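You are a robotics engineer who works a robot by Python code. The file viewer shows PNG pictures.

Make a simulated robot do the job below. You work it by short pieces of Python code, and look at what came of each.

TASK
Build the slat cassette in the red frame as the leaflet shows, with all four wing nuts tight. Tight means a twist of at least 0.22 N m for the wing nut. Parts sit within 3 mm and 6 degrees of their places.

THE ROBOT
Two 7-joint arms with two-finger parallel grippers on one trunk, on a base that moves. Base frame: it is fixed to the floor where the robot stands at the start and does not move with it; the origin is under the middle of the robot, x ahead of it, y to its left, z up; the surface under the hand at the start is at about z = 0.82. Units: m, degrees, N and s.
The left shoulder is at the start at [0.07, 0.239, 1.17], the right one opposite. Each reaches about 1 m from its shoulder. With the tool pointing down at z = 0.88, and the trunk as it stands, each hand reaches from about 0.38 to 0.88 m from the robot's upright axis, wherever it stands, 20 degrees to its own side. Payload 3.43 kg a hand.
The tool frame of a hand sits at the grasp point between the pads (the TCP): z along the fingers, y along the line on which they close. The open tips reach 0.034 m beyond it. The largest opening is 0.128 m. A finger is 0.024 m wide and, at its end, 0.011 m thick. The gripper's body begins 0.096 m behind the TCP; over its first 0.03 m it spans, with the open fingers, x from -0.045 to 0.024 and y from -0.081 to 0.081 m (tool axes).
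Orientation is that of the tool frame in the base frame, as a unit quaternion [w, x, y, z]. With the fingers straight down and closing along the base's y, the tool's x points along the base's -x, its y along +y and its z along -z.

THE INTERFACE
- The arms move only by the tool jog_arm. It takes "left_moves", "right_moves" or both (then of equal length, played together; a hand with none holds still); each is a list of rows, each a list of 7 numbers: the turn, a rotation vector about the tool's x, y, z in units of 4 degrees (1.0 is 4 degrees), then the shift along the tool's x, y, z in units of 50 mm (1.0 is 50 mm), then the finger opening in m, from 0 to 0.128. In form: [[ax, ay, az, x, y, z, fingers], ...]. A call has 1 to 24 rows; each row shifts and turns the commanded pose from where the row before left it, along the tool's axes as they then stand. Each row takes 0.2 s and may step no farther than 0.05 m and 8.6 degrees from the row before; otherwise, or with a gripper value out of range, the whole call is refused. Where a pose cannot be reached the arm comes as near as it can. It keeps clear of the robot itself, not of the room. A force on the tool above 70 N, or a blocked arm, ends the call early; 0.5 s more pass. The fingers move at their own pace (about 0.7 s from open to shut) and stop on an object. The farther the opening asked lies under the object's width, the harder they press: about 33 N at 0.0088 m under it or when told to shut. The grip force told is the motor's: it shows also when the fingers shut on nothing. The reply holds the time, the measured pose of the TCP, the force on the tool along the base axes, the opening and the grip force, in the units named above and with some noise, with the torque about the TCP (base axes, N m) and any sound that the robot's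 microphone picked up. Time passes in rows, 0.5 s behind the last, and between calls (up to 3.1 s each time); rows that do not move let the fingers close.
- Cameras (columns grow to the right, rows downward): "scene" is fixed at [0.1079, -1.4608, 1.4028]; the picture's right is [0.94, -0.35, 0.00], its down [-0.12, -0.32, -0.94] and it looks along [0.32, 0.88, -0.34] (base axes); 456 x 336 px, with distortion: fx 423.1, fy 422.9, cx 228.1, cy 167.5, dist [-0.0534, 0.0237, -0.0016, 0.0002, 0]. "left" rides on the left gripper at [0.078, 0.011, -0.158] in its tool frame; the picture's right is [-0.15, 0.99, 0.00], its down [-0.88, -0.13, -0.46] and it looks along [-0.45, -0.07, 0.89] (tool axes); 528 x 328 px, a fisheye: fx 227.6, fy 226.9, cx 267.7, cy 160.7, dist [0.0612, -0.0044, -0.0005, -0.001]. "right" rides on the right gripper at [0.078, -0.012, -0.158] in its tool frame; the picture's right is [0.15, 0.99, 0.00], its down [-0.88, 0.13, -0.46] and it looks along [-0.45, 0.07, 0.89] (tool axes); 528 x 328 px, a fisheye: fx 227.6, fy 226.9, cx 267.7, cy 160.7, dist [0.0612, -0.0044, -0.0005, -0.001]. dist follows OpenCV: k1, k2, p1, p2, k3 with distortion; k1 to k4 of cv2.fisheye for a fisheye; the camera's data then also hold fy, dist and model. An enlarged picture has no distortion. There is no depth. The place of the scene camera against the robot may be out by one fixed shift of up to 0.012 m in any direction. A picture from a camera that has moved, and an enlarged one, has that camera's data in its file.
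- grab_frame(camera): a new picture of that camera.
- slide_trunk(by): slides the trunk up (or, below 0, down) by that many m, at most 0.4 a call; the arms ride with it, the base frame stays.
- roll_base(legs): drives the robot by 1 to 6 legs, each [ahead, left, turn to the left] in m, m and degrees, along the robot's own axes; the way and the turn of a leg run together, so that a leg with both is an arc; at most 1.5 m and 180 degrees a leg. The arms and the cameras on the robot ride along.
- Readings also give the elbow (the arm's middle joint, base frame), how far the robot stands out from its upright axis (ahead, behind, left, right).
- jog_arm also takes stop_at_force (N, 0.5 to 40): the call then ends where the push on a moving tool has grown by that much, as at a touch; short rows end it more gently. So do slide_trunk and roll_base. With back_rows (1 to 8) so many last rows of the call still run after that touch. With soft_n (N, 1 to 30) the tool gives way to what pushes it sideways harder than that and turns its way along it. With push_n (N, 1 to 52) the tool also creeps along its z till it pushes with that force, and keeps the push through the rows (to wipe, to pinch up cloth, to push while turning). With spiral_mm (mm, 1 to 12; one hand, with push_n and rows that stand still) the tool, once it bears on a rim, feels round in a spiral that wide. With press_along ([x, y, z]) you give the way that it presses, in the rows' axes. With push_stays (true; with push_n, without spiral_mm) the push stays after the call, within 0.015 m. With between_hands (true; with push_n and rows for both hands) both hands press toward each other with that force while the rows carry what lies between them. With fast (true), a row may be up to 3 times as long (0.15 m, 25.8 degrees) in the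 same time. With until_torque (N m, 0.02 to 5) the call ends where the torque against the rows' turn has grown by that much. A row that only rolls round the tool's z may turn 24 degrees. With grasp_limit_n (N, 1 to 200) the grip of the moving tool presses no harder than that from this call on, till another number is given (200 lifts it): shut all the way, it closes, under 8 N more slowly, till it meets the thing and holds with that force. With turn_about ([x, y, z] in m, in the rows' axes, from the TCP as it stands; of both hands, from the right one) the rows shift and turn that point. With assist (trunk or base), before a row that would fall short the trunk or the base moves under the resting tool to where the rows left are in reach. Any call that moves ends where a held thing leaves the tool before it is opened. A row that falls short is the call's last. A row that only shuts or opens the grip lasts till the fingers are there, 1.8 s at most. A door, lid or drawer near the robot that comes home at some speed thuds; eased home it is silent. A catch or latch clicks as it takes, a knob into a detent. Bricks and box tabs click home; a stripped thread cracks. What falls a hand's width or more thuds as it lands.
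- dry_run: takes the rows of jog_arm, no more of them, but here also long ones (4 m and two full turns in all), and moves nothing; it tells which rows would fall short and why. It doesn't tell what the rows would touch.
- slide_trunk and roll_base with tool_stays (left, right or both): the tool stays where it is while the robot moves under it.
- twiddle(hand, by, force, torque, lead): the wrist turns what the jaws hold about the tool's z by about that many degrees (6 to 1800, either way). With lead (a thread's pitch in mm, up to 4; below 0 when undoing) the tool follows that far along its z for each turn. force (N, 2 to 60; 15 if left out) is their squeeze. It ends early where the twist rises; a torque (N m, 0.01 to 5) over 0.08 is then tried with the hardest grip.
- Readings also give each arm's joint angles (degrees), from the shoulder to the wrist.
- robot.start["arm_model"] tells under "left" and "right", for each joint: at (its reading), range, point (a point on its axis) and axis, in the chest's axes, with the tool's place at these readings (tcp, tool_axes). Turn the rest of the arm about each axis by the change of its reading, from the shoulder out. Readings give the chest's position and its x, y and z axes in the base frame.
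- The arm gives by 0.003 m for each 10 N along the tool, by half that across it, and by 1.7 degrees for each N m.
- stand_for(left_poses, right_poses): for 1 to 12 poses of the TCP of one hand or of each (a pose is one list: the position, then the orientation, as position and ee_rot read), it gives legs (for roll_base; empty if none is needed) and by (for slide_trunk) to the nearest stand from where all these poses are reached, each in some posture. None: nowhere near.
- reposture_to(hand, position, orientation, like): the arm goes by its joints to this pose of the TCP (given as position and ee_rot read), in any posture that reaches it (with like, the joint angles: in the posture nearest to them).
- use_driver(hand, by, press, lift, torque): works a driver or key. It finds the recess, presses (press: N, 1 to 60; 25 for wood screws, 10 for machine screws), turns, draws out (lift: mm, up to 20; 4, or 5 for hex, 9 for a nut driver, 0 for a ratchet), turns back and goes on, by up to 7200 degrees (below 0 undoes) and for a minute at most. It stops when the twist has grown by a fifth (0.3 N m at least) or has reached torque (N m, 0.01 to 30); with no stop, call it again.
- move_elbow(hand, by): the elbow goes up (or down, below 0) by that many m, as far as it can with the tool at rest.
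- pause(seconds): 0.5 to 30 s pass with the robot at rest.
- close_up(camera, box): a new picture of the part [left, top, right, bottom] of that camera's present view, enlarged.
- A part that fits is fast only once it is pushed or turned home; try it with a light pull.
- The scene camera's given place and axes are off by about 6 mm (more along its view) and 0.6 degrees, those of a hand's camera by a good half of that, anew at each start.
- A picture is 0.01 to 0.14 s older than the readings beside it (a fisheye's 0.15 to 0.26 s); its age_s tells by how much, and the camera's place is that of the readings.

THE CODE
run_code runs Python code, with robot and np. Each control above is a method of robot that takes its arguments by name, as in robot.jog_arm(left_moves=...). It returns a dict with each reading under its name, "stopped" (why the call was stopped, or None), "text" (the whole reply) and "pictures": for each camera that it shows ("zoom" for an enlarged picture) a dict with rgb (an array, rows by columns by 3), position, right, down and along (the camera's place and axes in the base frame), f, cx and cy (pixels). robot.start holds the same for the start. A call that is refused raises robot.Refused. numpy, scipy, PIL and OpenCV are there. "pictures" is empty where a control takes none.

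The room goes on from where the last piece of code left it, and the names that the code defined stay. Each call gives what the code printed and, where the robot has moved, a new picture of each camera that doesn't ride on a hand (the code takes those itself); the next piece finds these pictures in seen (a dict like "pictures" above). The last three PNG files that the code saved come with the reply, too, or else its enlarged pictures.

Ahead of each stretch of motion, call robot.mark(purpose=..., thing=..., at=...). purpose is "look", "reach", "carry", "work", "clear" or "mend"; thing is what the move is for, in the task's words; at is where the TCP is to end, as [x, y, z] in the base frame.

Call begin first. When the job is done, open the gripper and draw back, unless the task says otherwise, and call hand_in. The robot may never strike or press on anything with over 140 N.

Request:
begin()

```text
The code runs in /workdir/runs/start0.
time: 0.0
left_position: [0.6176, 0.188, 1.0979]
left_ee_rot: [-0.001, 0.001, 1.0, 0.0]
left_force: [-0.3, -0.6, 0.0]
left_wrist_torque: [0.01, 0.03, 0.01]
left_finger_gap: 0.1281
left_grip_force: 0.0
left_joint angles: [93.1, 33.2, -68.3, 94.7, -85.3, 113.0, -117.0]
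left_elbow: [0.445, 0.4486, 1.2049]
right_position: [0.4597, -0.2468, 1.1354]
right_ee_rot: [-0.001, 0.0, 1.0, 0.0]
right_force: [0.6, -0.2, 0.5]
right_wrist_torque: [-0.01, -0.01, 0.04]
right_finger_gap: 0.1278
right_grip_force: 0.1
right_joint angles: [96.4, 47.5, -61.5, 121.8, -67.3, 115.1, -99.5]
right_elbow: [0.3778, -0.5351, 1.2215]
trunk travel left (down, up): [-0.65, 0.29]
robot x, y, heading: [-0.0008, -0.003, -0.1]
stands out: [0.672, 0.299, 0.531, 0.617]
chest position: [0.0057, -0.0004, 1.1689]
chest axes: [[1.0, 0.0, -0.0042], [0.0, 1.0, 0.0003], [0.0042, -0.0003, 1.0]]
at 0 s; pictures: scene
```

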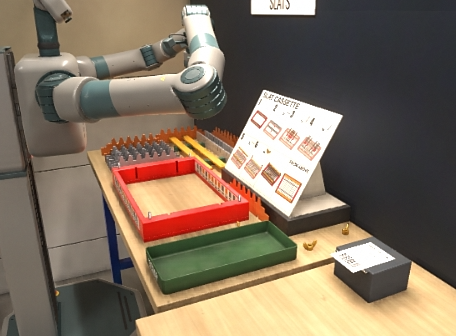

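```python
from PIL import Image
import json
print(robot.start.keys())
def save(p,name):
    Image.fromarray(p['rgb']).save(name)
r=robot.close_up(camera='scene',box=[220,80,350,225]); save(r['pictures']['zoom'],'a.png'); print(r['text'])
r=robot.grab_frame(camera='left'); L0=r['pictures']['left']; save(L0,'l.png')
r=robot.grab_frame(camera='right'); R0=r['pictures']['right']; save(R0,'r.png')
print({k:v for k,v in L0.items() if k!='rgb'})
print(robot.start['arm_model'])
```

```text
dict_keys(['stopped', 'text', 'time', 'left_position', 'left_ee_rot', 'left_force', 'left_wrist_torque', 'left_finger_gap', 'left_grip_force', 'left_joint angles', 'left_elbow', 'right_position', 'right_ee_rot', 'right_force', 'right_wrist_torque', 'right_finger_gap', 'right_grip_force', 'right_joint angles', 'right_elbow', 'trunk travel left (down, up)', 'robot x, y, heading', 'stands out', 'chest position', 'chest axes', 'pictures', 'arm_model'])
2.29 times; it has an f, cx and cy of its own
{'position': array([0.5407, 0.1995, 1.257 ]), 'right': array([ 1.474e-01,  9.890e-01, -5.000e-04]), 'down': array([ 0.8814, -0.1311,  0.4539]), 'along': array([ 0.4488, -0.0674, -0.8911]), 'f': 227.6, 'cx': 267.7, 'cy': 160.7, 'fy': 226.9, 'dist': array([ 0.0612, -0.0044, -0.0005, -0.001 ]), 'model': 'fisheye', 'age_s': 0.23}
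{'left': {'at': [93.15, 33.18, -68.26, 94.7, -85.28, 113.04, -117.04], 'range': [[-66.0, 170.0], [-23.0, 147.0], [-147.0, 147.0], [2.0, 144.0], [-164.0, 164.0], [-115.0, 115.0], [-172.0, 172.0]], 'point': [[0.0651, 0.1637, 0.0006], [0.0651, 0.2398, 0.0006], [0.1724, 0.3102, 0.0069], [0.4388, 0.4489, 0.0347], [0.5121, 0.3764, 0.0799], [0.6072, 0.1888, 0.1703], [0.6076, 0.1888, 0.1153]], 'axis': [[0.0, -1.0, 0.0003], [-0.0591, 0.0003, 0.9983], [-0.8355, -0.5473, -0.0493], [0.2573, -0.3103, -0.9152], [-0.4155, 0.8195, -0.3947], [0.8907, 0.4546, 0.0064], [-0.0073, 0.0003, 1.0]], 'slides': [False, False, False, False, False, False, False], 'tcp': [0.6089, 0.1887, -0.0657], 'tool_axes': [[-1.0, -0.0001, -0.0073], [-0.0001, 1.0, -0.0003], [0.0073, -0.0003, -1.0]]}, 'right': {'at': [96.44, 47.46, -61.51, 121.81, -67.28, 115.1, -99.45], 'range': [[-66.0, 170.0], [-23.0, 147.0], [-147.0, 147.0], [2.0, 144.0], [-164.0, 164.0], [-115.0, 115.0], [-172.0, 172.0]], 'point': [[0.0651, -0.1629, 0.0007], [0.0651, -0.239, 0.0007], [0.1514, -0.3337, 0.0109], [0.3719, -0.5353, 0.0525], [0.4163, -0.4493, 0.1099], [0.4496, -0.2447, 0.2071], [0.45, -0.2448, 0.1521]], 'axis': [[0.0, -1.0, 0.0003], [0.1164, -0.0003, -0.9932], [0.6715, -0.7368, 0.0789], [-0.4514, -0.3222, 0.8321], [0.1455, 0.8935, 0.4249], [-0.9864, 0.1641, -0.0074], [0.0074, -0.0005, -1.0]], 'slides': [False, False, False, False, False, False, False], 'tcp': [0.4514, -0.2449, -0.0289], 'tool_axes': [[-1.0, -0.0001, -0.0074], [-0.0001, 1.0, -0.0005], [0.0074, -0.0005, -1.0]]}}
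at 0 s; pictures: a.png, l.png, r.png
```

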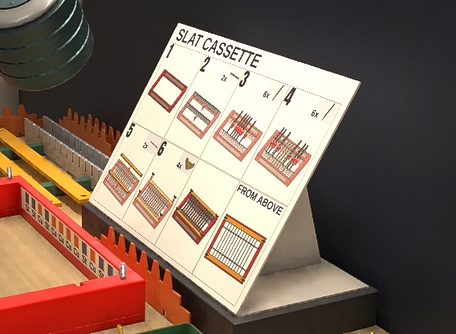

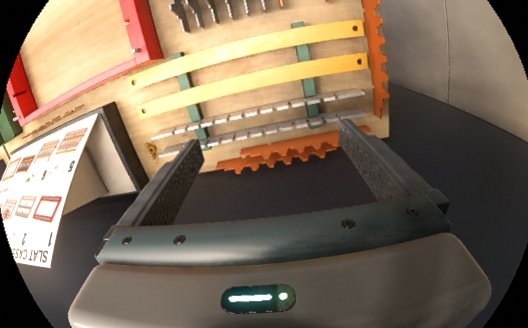

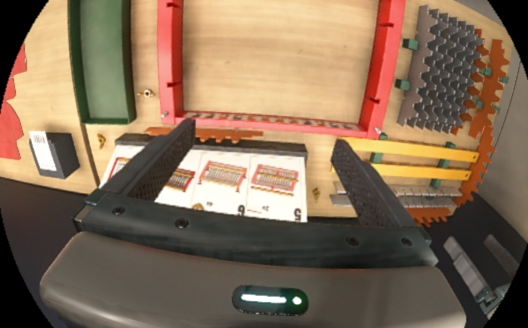

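```python
def zoom(cam,box,name,scale=2):
    r=robot.close_up(camera=cam,box=box); p=r['pictures']['zoom']
    im=Image.fromarray(p['rgb']); 
    if scale!=1: im=im.resize((im.width*scale,im.height*scale),Image.LANCZOS)
    im.save(name); print(r['text'], p['rgb'].shape); return p
zoom('scene',[240,90,316,146],'a.png')
zoom('scene',[222,132,298,188],'b.png')
zoom('scene',[255,150,331,206],'c.png')
```

```text
5.94 times; it has an f, cx and cy of its own (334, 456, 3)
5.95 times; it has an f, cx and cy of its own (334, 456, 3)
5.94 times; it has an f, cx and cy of its own (334, 456, 3)
at 0 s; pictures: a.png, b.png, c.png
```

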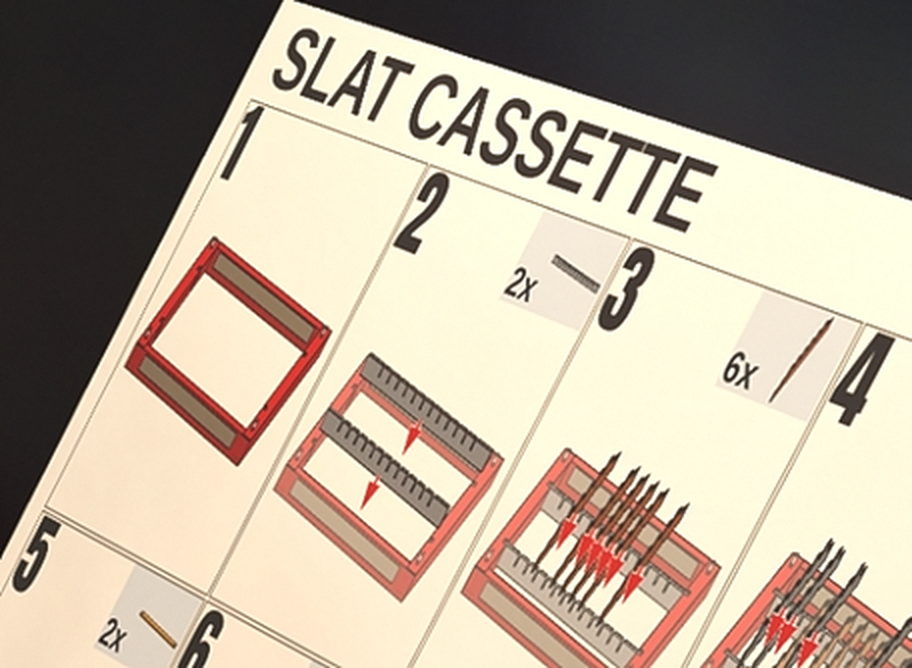

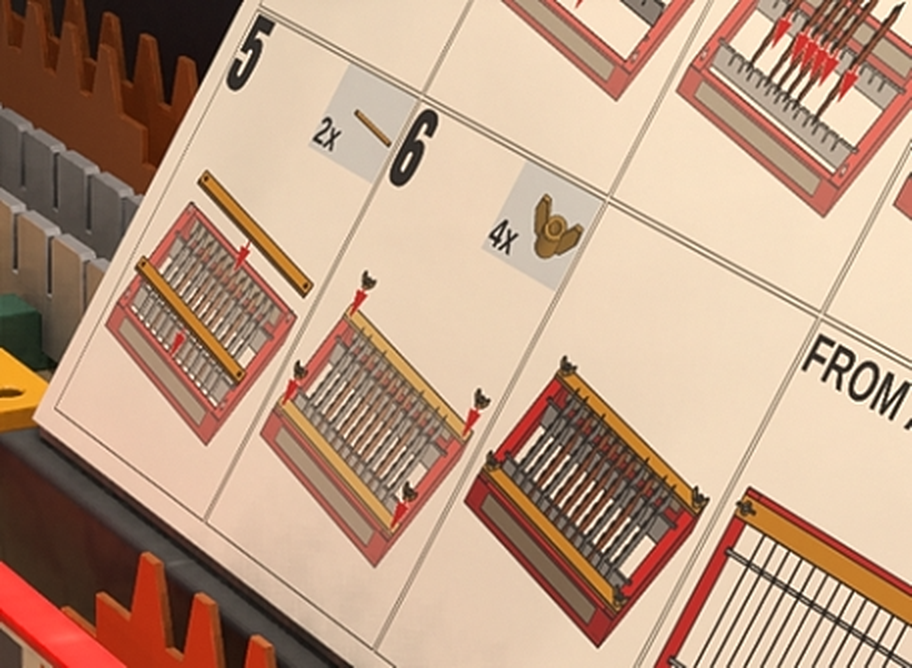

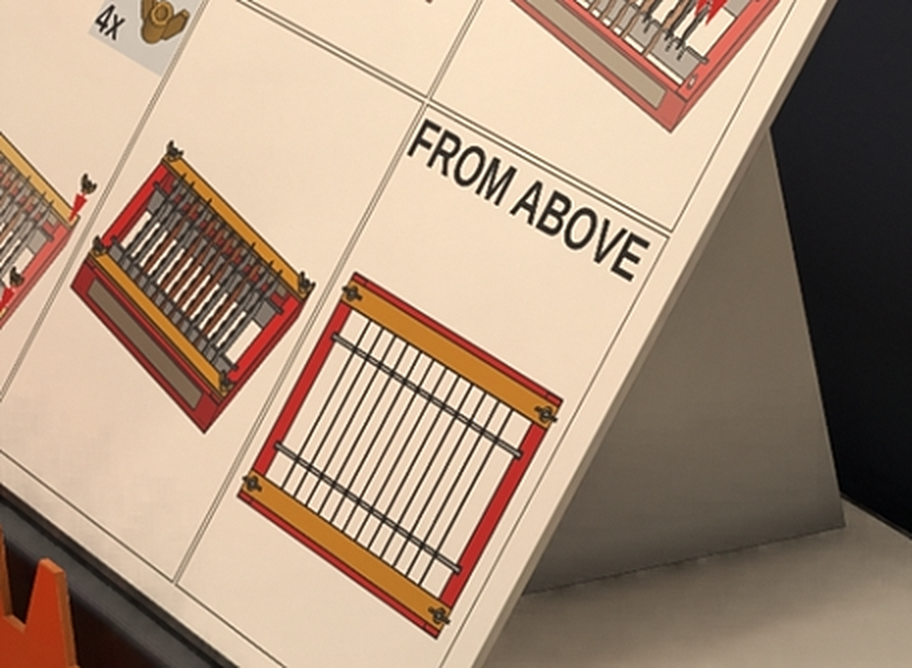

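```python
zoom('scene',[275,108,351,164],'a.png')
zoom('scene',[170,150,270,225],'b.png')
zoom('scene',[90,115,200,195],'c.png')
```

```text
5.93 times; it has an f, cx and cy of its own (334, 456, 3)
4.44 times; it has an f, cx and cy of its own (334, 456, 3)
4.11 times; it has an f, cx and cy of its own (334, 456, 3)
at 0 s; pictures: a.png, b.png, c.png
```

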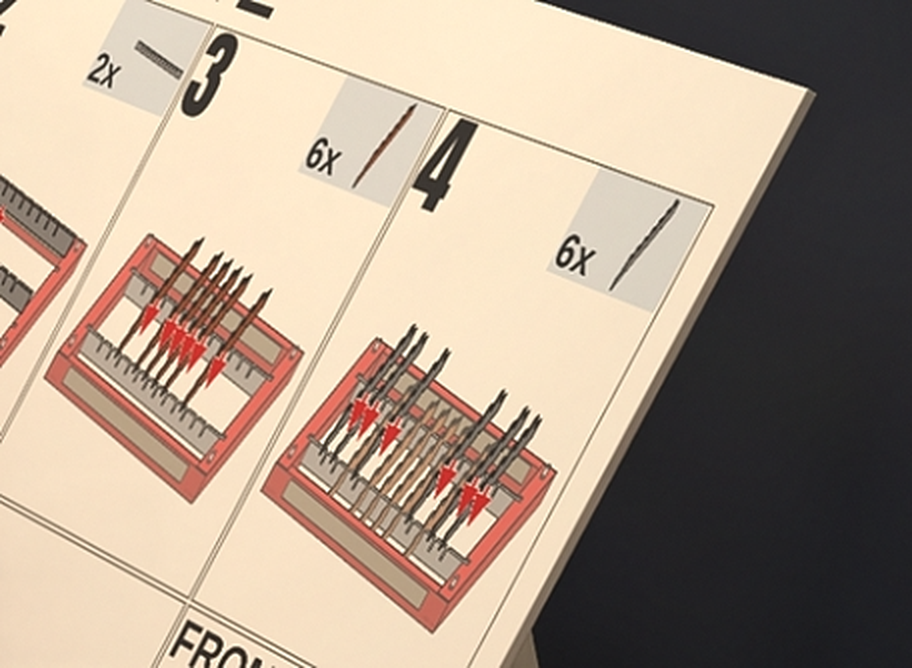

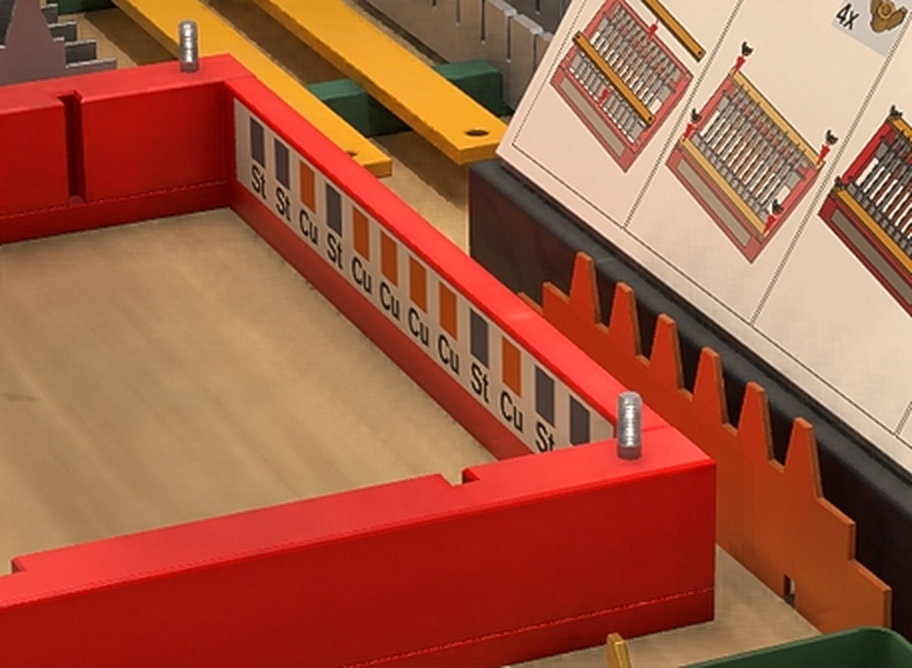

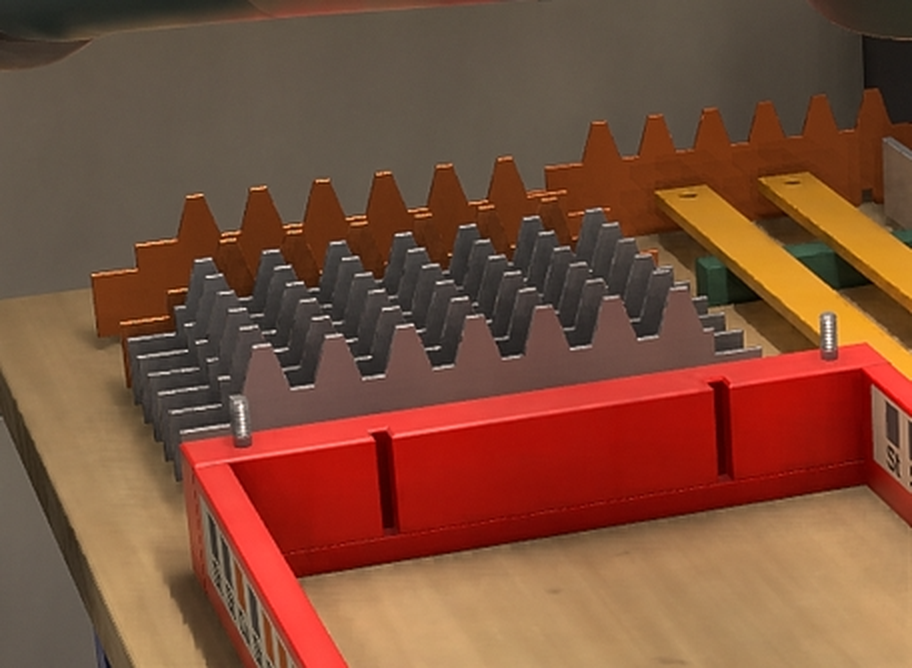

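```python
pa=zoom('right',[390,0,528,140],'a.png')
pb=zoom('right',[310,110,510,240],'b.png')
pc=zoom('right',[140,0,410,160],'c.png')
print({k:v for k,v in pa.items() if k!='rgb'})
```

```text
1.13 times; it has an f, cx and cy of its own (528, 528, 3)
1.55 times; it has an f, cx and cy of its own (528, 528, 3)
1.48 times; it has an f, cx and cy of its own (528, 528, 3)
{'position': array([ 0.384 , -0.2578,  1.2944]), 'right': array([-1.477e-01,  9.890e-01, -5.000e-04]), 'down': array([0.8804, 0.1318, 0.4555]), 'along': array([ 0.4506,  0.0668, -0.8902]), 'f': 258.1, 'cx': -25.8, 'cy': 553.4, 'age_s': 0.228}
at 0 s; pictures: a.png, b.png, c.png
```

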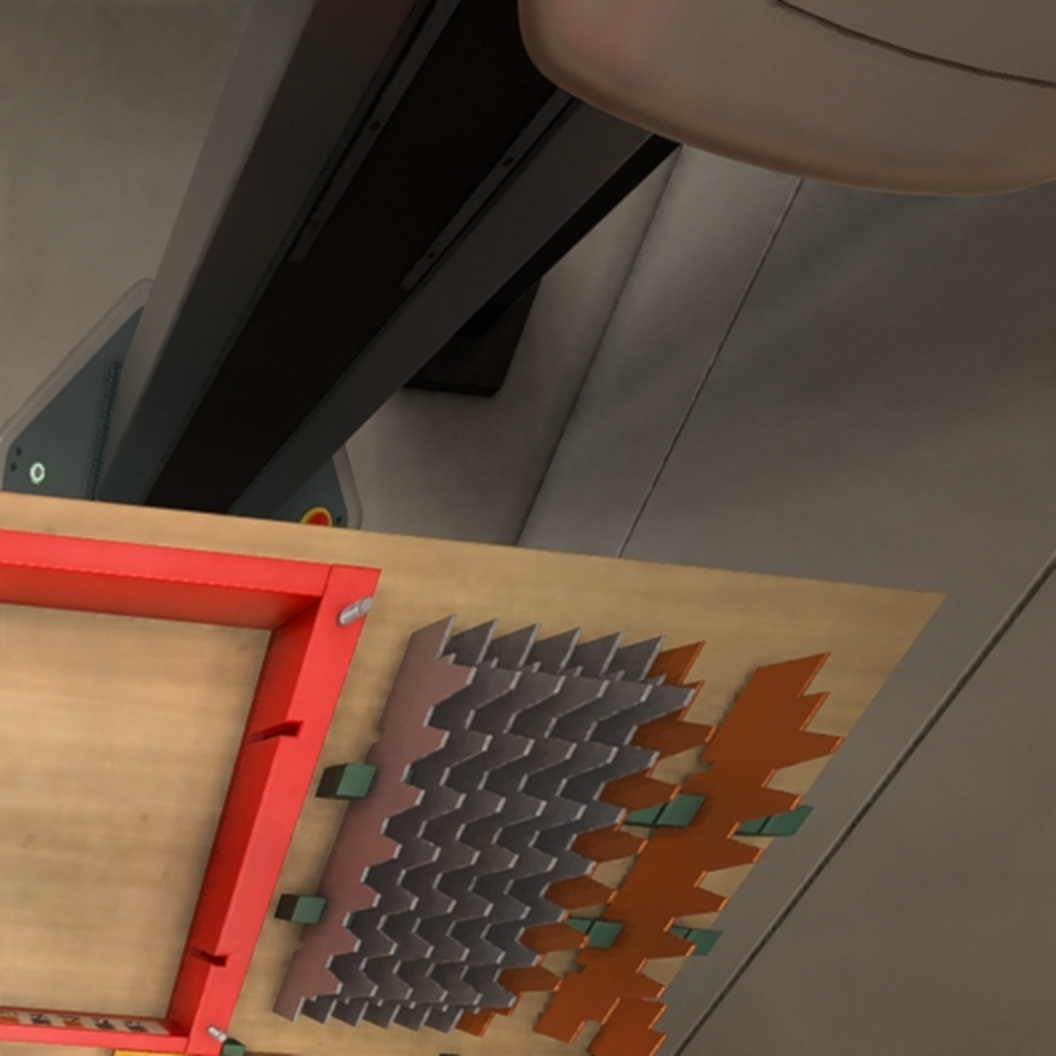

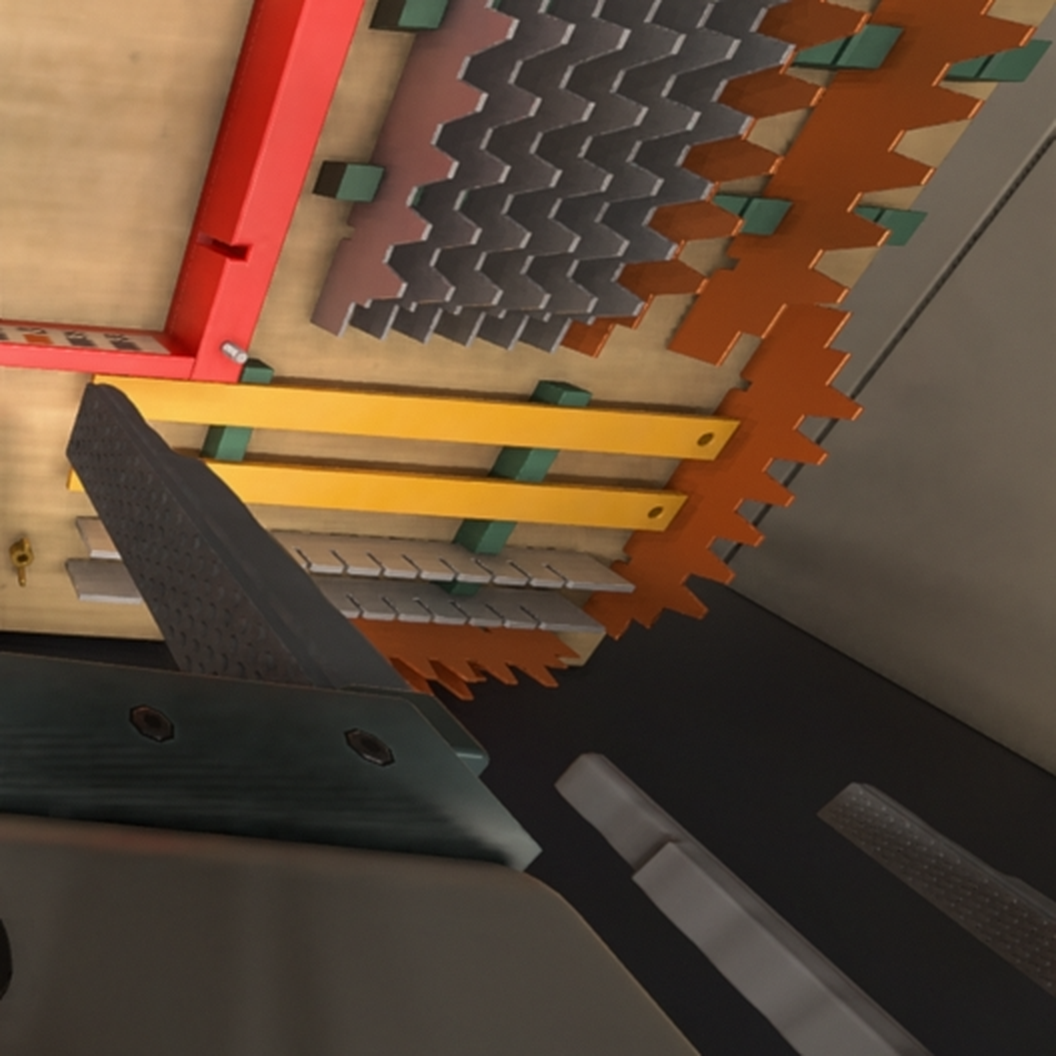

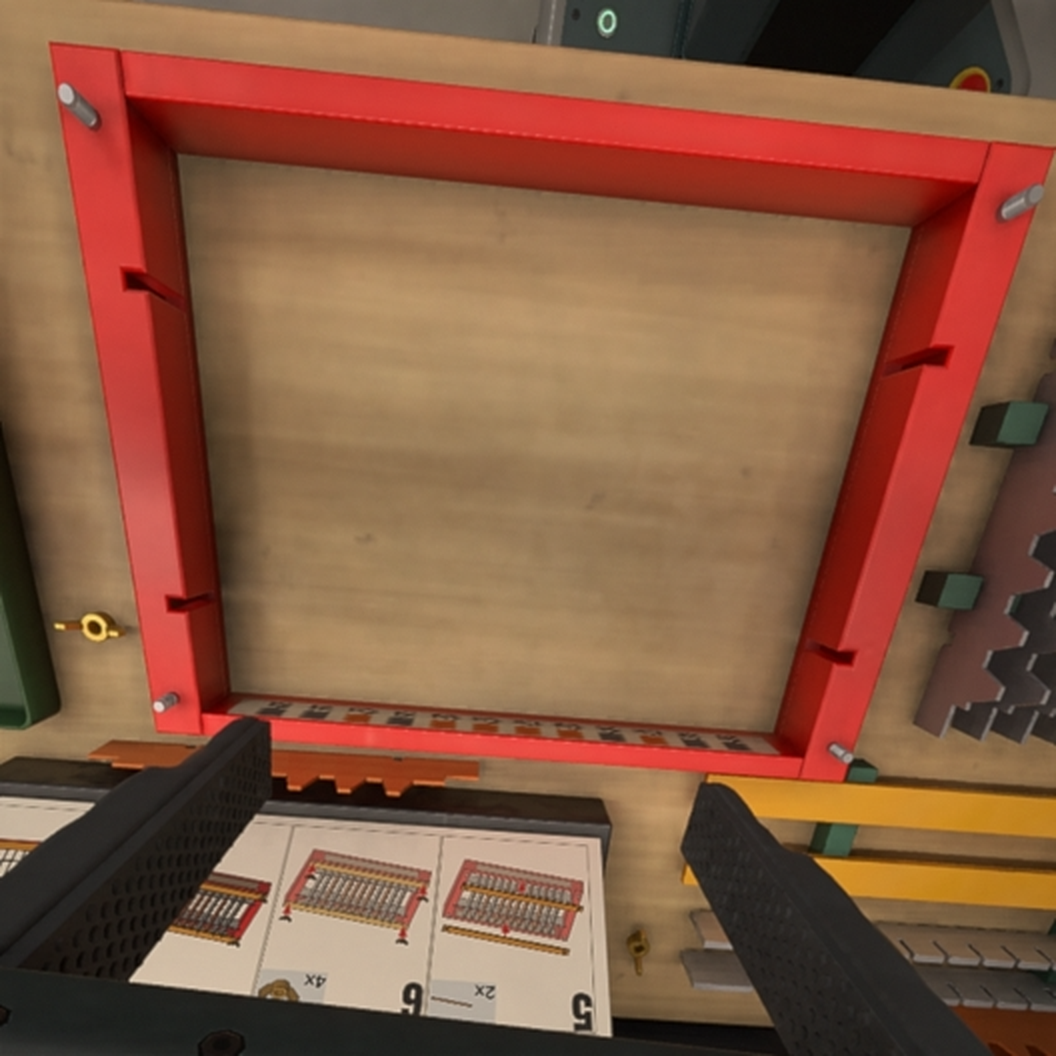

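```python
pd=zoom('left',[120,0,400,180],'a.png')
pe=zoom('left',[260,0,410,170],'b.png')
pf=zoom('left',[120,80,280,185],'c.png')
```

```text
1.41 times; it has an f, cx and cy of its own (528, 528, 3)
2.33 times; it has an f, cx and cy of its own (528, 528, 3)
2.82 times; it has an f, cx and cy of its own (528, 528, 3)
at 0 s; pictures: a.png, b.png, c.png
```

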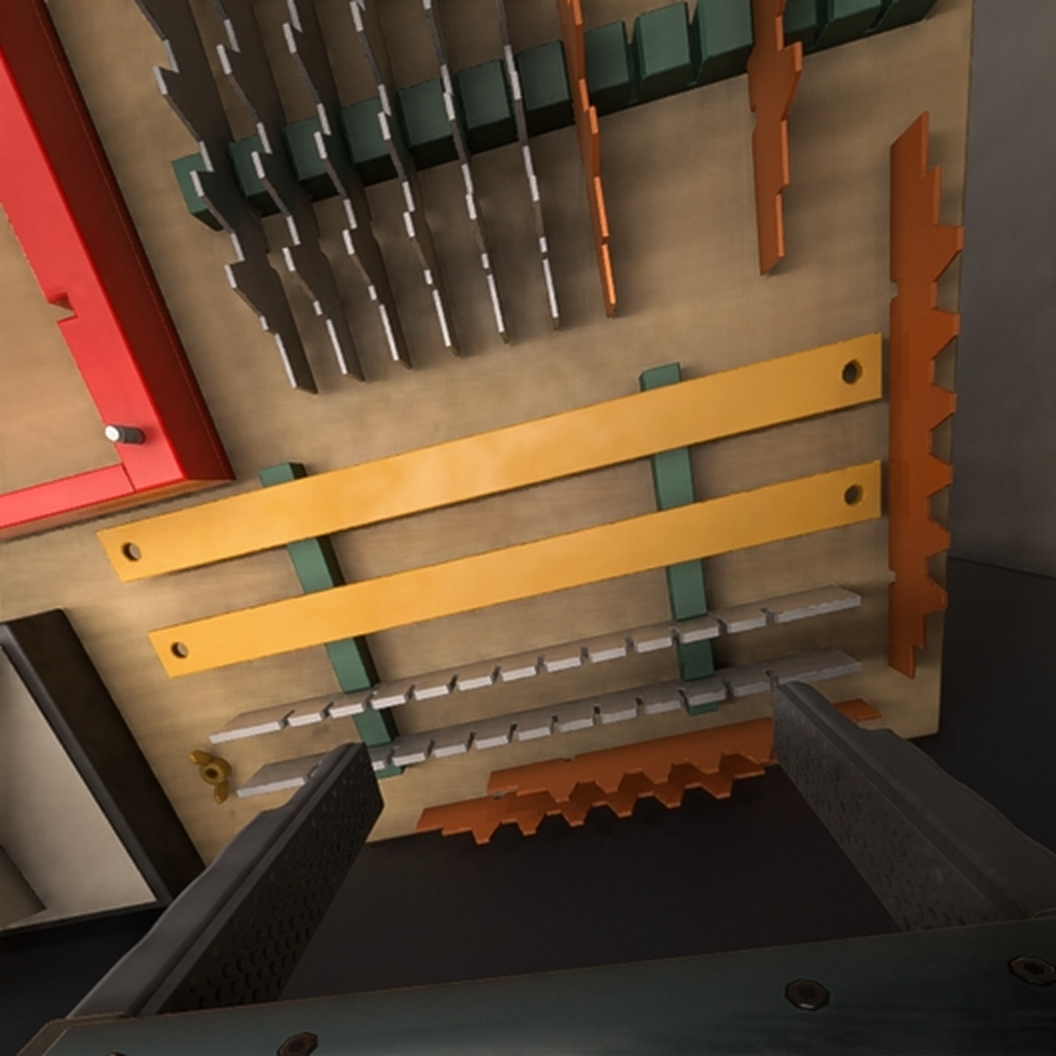

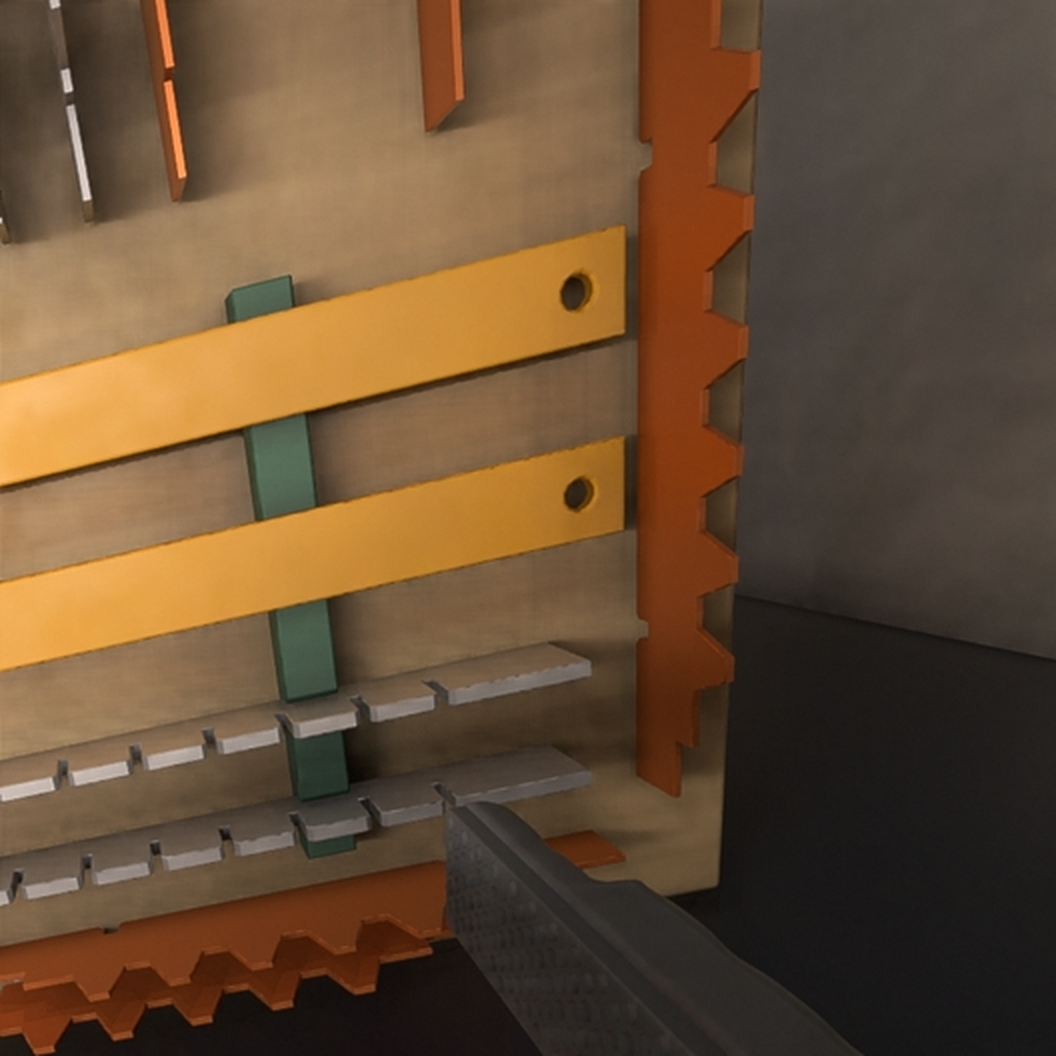

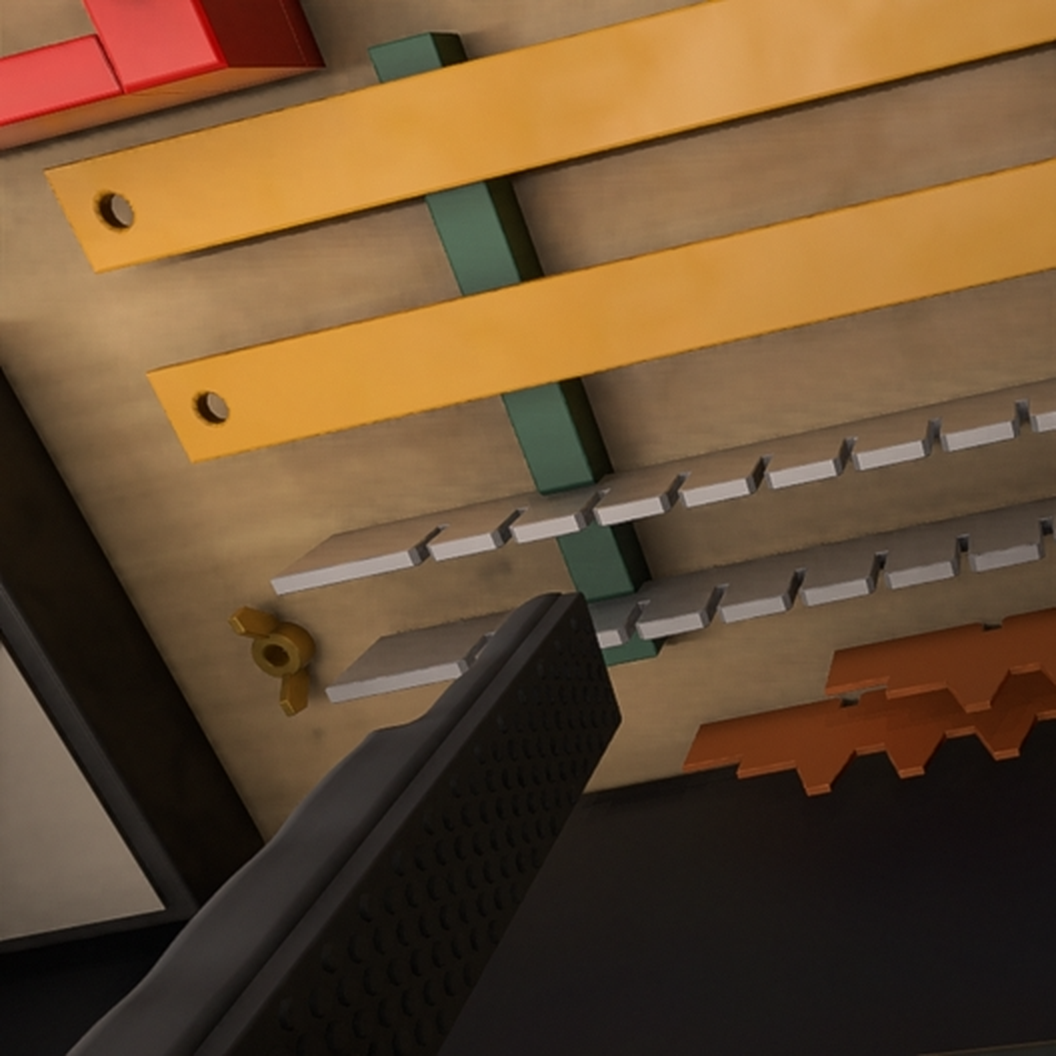

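```python
pg=zoom('right',[20,40,180,200],'a.png')
ph=zoom('scene',[270,200,420,310],'b.png')
pi_=zoom('scene',[120,190,300,310],'c.png')
```

```text
0.96 times; it has an f, cx and cy of its own (528, 528, 3)
2.97 times; it has an f, cx and cy of its own (334, 456, 3)
2.51 times; it has an f, cx and cy of its own (334, 456, 3)
at 0 s; pictures: a.png, b.png, c.png
```

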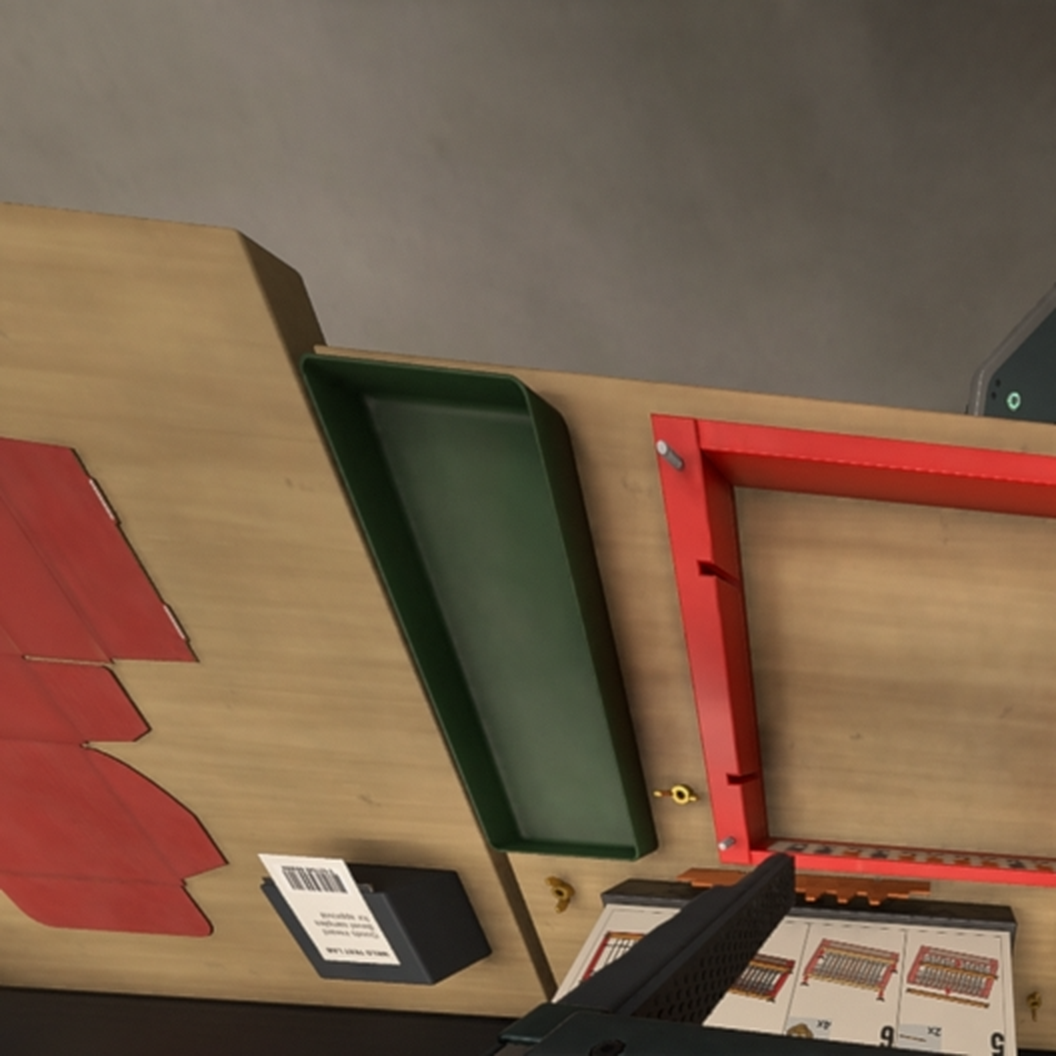

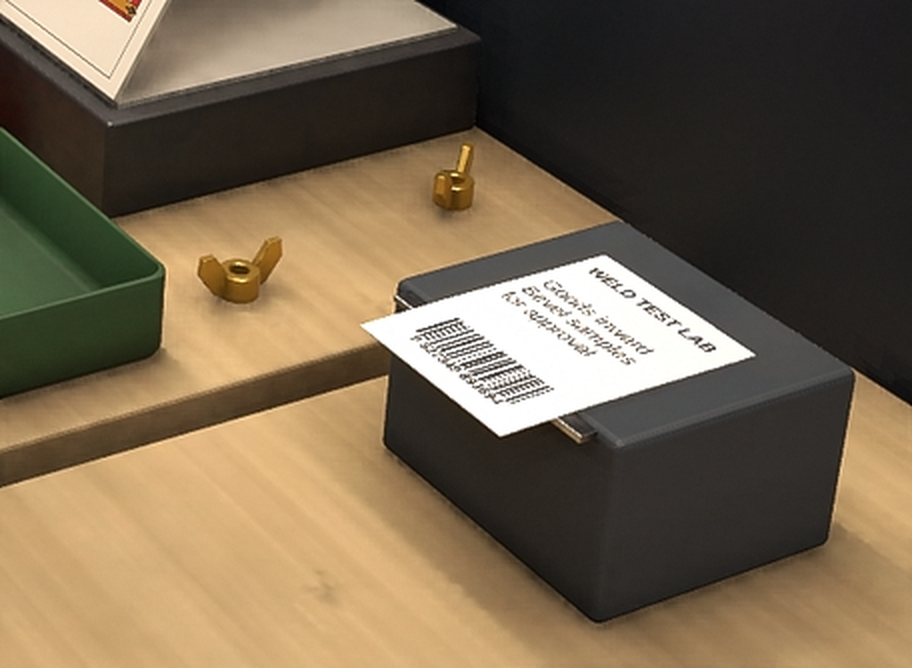

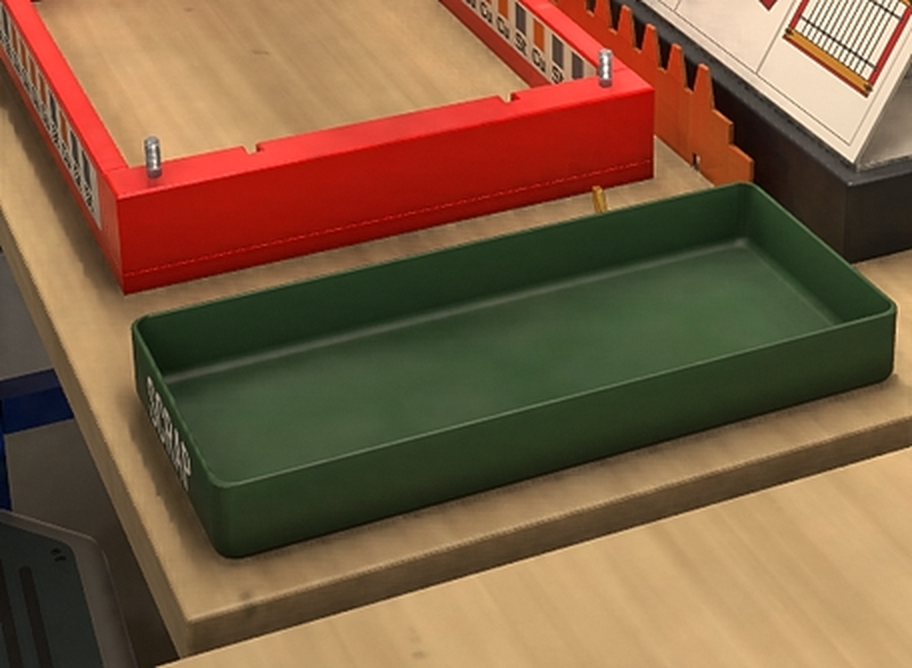

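```python
import cv2
from scipy.spatial.transform import Rotation as Rot
from scipy.optimize import least_squares
np.set_printoptions(precision=4,suppress=True,linewidth=160)
def ray(p,u,v,s=2):
    u=(u+0.5)/s-0.5; v=(v+0.5)/s-0.5
    d=np.array(p['along'])+np.array(p['right'])*(u-p['cx'])/p['f']+np.array(p['down'])*(v-p['cy'])/p.get('fy',p['f'])
    return np.array(p['position']),d/np.linalg.norm(d)
def onz(p,u,v,z,s=2):
    o,d=ray(p,u,v,s); return o+d*(z-o[2])/d[2]
def tri(*obs):
    A=np.zeros((3,3));b=np.zeros(3);rs=[]
    for ob in obs:
        o,d=ray(*ob); M=np.eye(3)-np.outer(d,d);A+=M;b+=M@o;rs.append((o,M))
    X=np.linalg.solve(A,b); return X,[round(float(np.linalg.norm(M@(X-o))),4) for o,M in rs]
def proj(p,X,s=2):
    X=np.atleast_2d(X)-np.array(p['position'])
    R=np.array([p['right'],p['down'],p['along']]).T
    c=X@np.linalg.inv(R).T
    u=c[:,0]/c[:,2]*p['f']+p['cx']; v=c[:,1]/c[:,2]*p.get('fy',p['f'])+p['cy']
    return np.c_[(u+0.5)*s-0.5,(v+0.5)*s-0.5]
print('stud far-left top',tri((pc,832,748),(pd,110,433),(pb,227,349)))
print('frame corner far-left top',tri((pc,845,779),(pd,186,479),(pb,238,382)))
print('bar hole',tri((pb,705,439),(pd,851,371)), tri((pb,655,512),(pd,853,494)))
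print('nut',tri((pc,638,942),(pd,212,772),(pb,21,552)))
print('comb1 right top',tri((pb,633,588),(pd,860,600)))
print('comb2 right top',tri((pb,605,631),(pd,860,665)))
print('comb1 left top',tri((pc,702,945),(pd,211,738)))
print('table corner',tri((pb,582,665),(pd,938,735)))
for n,(u,v) in dict(a=(51,43),b=(1054,148),c=(845,779),d=(157,732)).items(): print(n,onz(pc,u,v,0.87))
```

```text
stud far-left top (array([ 0.4877, -0.0238,  0.8861]), [0.0008, 0.0011, 0.001])
frame corner far-left top (array([ 0.511 , -0.0008,  0.8736]), [0.0006, 0.0002, 0.0008])
bar hole (array([0.5123, 0.3571, 0.8466]), [0.0, 0.0]) (array([0.5725, 0.3612, 0.8467]), [0.0, 0.0])
nut (array([ 0.692 , -0.0871,  0.8238]), [0.0006, 0.0005, 0.0001])
comb1 right top (array([0.6281, 0.3604, 0.8669]), [0.0004, 0.0004])
comb2 right top (array([0.667 , 0.3613, 0.8698]), [0.0003, 0.0003])
comb1 left top (array([ 0.6572, -0.0523,  0.8652]), [0.0023, 0.0023])
table corner (array([0.7435, 0.443 , 0.8164]), [0.0014, 0.0014])
a [ 0.234  -0.4763  0.87  ]
b [ 0.2005 -0.0227  0.87  ]
c [0.5114 0.0013 0.87  ]
d [ 0.5465 -0.4541  0.87  ]
at 0 s; pictures: none, as the robot has not moved
```

```python
from PIL import ImageDraw
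def ortho(p,z,xr,yr,res=0.0005,name=None,grid=0.02):
    # picture: up = +x, left = +y  (as the robot sees)
    xs=np.arange(xr[1],xr[0],-res); ys=np.arange(yr[1],yr[0],-res)
    X,Y=np.meshgrid(xs,ys,indexing='ij')
    P=np.c_[X.ravel(),Y.ravel(),np.full(X.size,z)]
    uv=proj(p,P,1).reshape(X.shape+(2,)).astype(np.float32)
    im=cv2.remap(p['rgb'],uv[...,0],uv[...,1],cv2.INTER_CUBIC)
    if name:
        I=Image.fromarray(im); d=ImageDraw.Draw(I,'RGBA')
        if grid:
            for x in np.arange(np.ceil(xr[0]/grid)*grid,xr[1],grid):
                r=(xr[1]-x)/res; d.line([(0,r),(I.width,r)],fill=(0,255,255,70)); d.text((2,r),'%.3f'%x,fill=(255,255,255,255))
            for y in np.arange(np.ceil(yr[0]/grid)*grid,yr[1],grid):
                c=(yr[1]-y)/res; d.line([(c,0),(c,I.height)],fill=(0,255,255,70)); d.text((c+1,2),'%.2f'%y,fill=(255,255,255,255))
        I.save(name)
    return im
ortho(pc,0.873,(0.17,0.66),(-0.56,0.04),name='a.png');
ortho(pd,0.868,(0.38,0.78),(-0.14,0.48),name='b.png');
ortho(pa,0.89,(0.15,0.52),(-0.05,0.48),name='c.png');
```

```text
at 0 s; pictures: a.png, b.png, c.png
```

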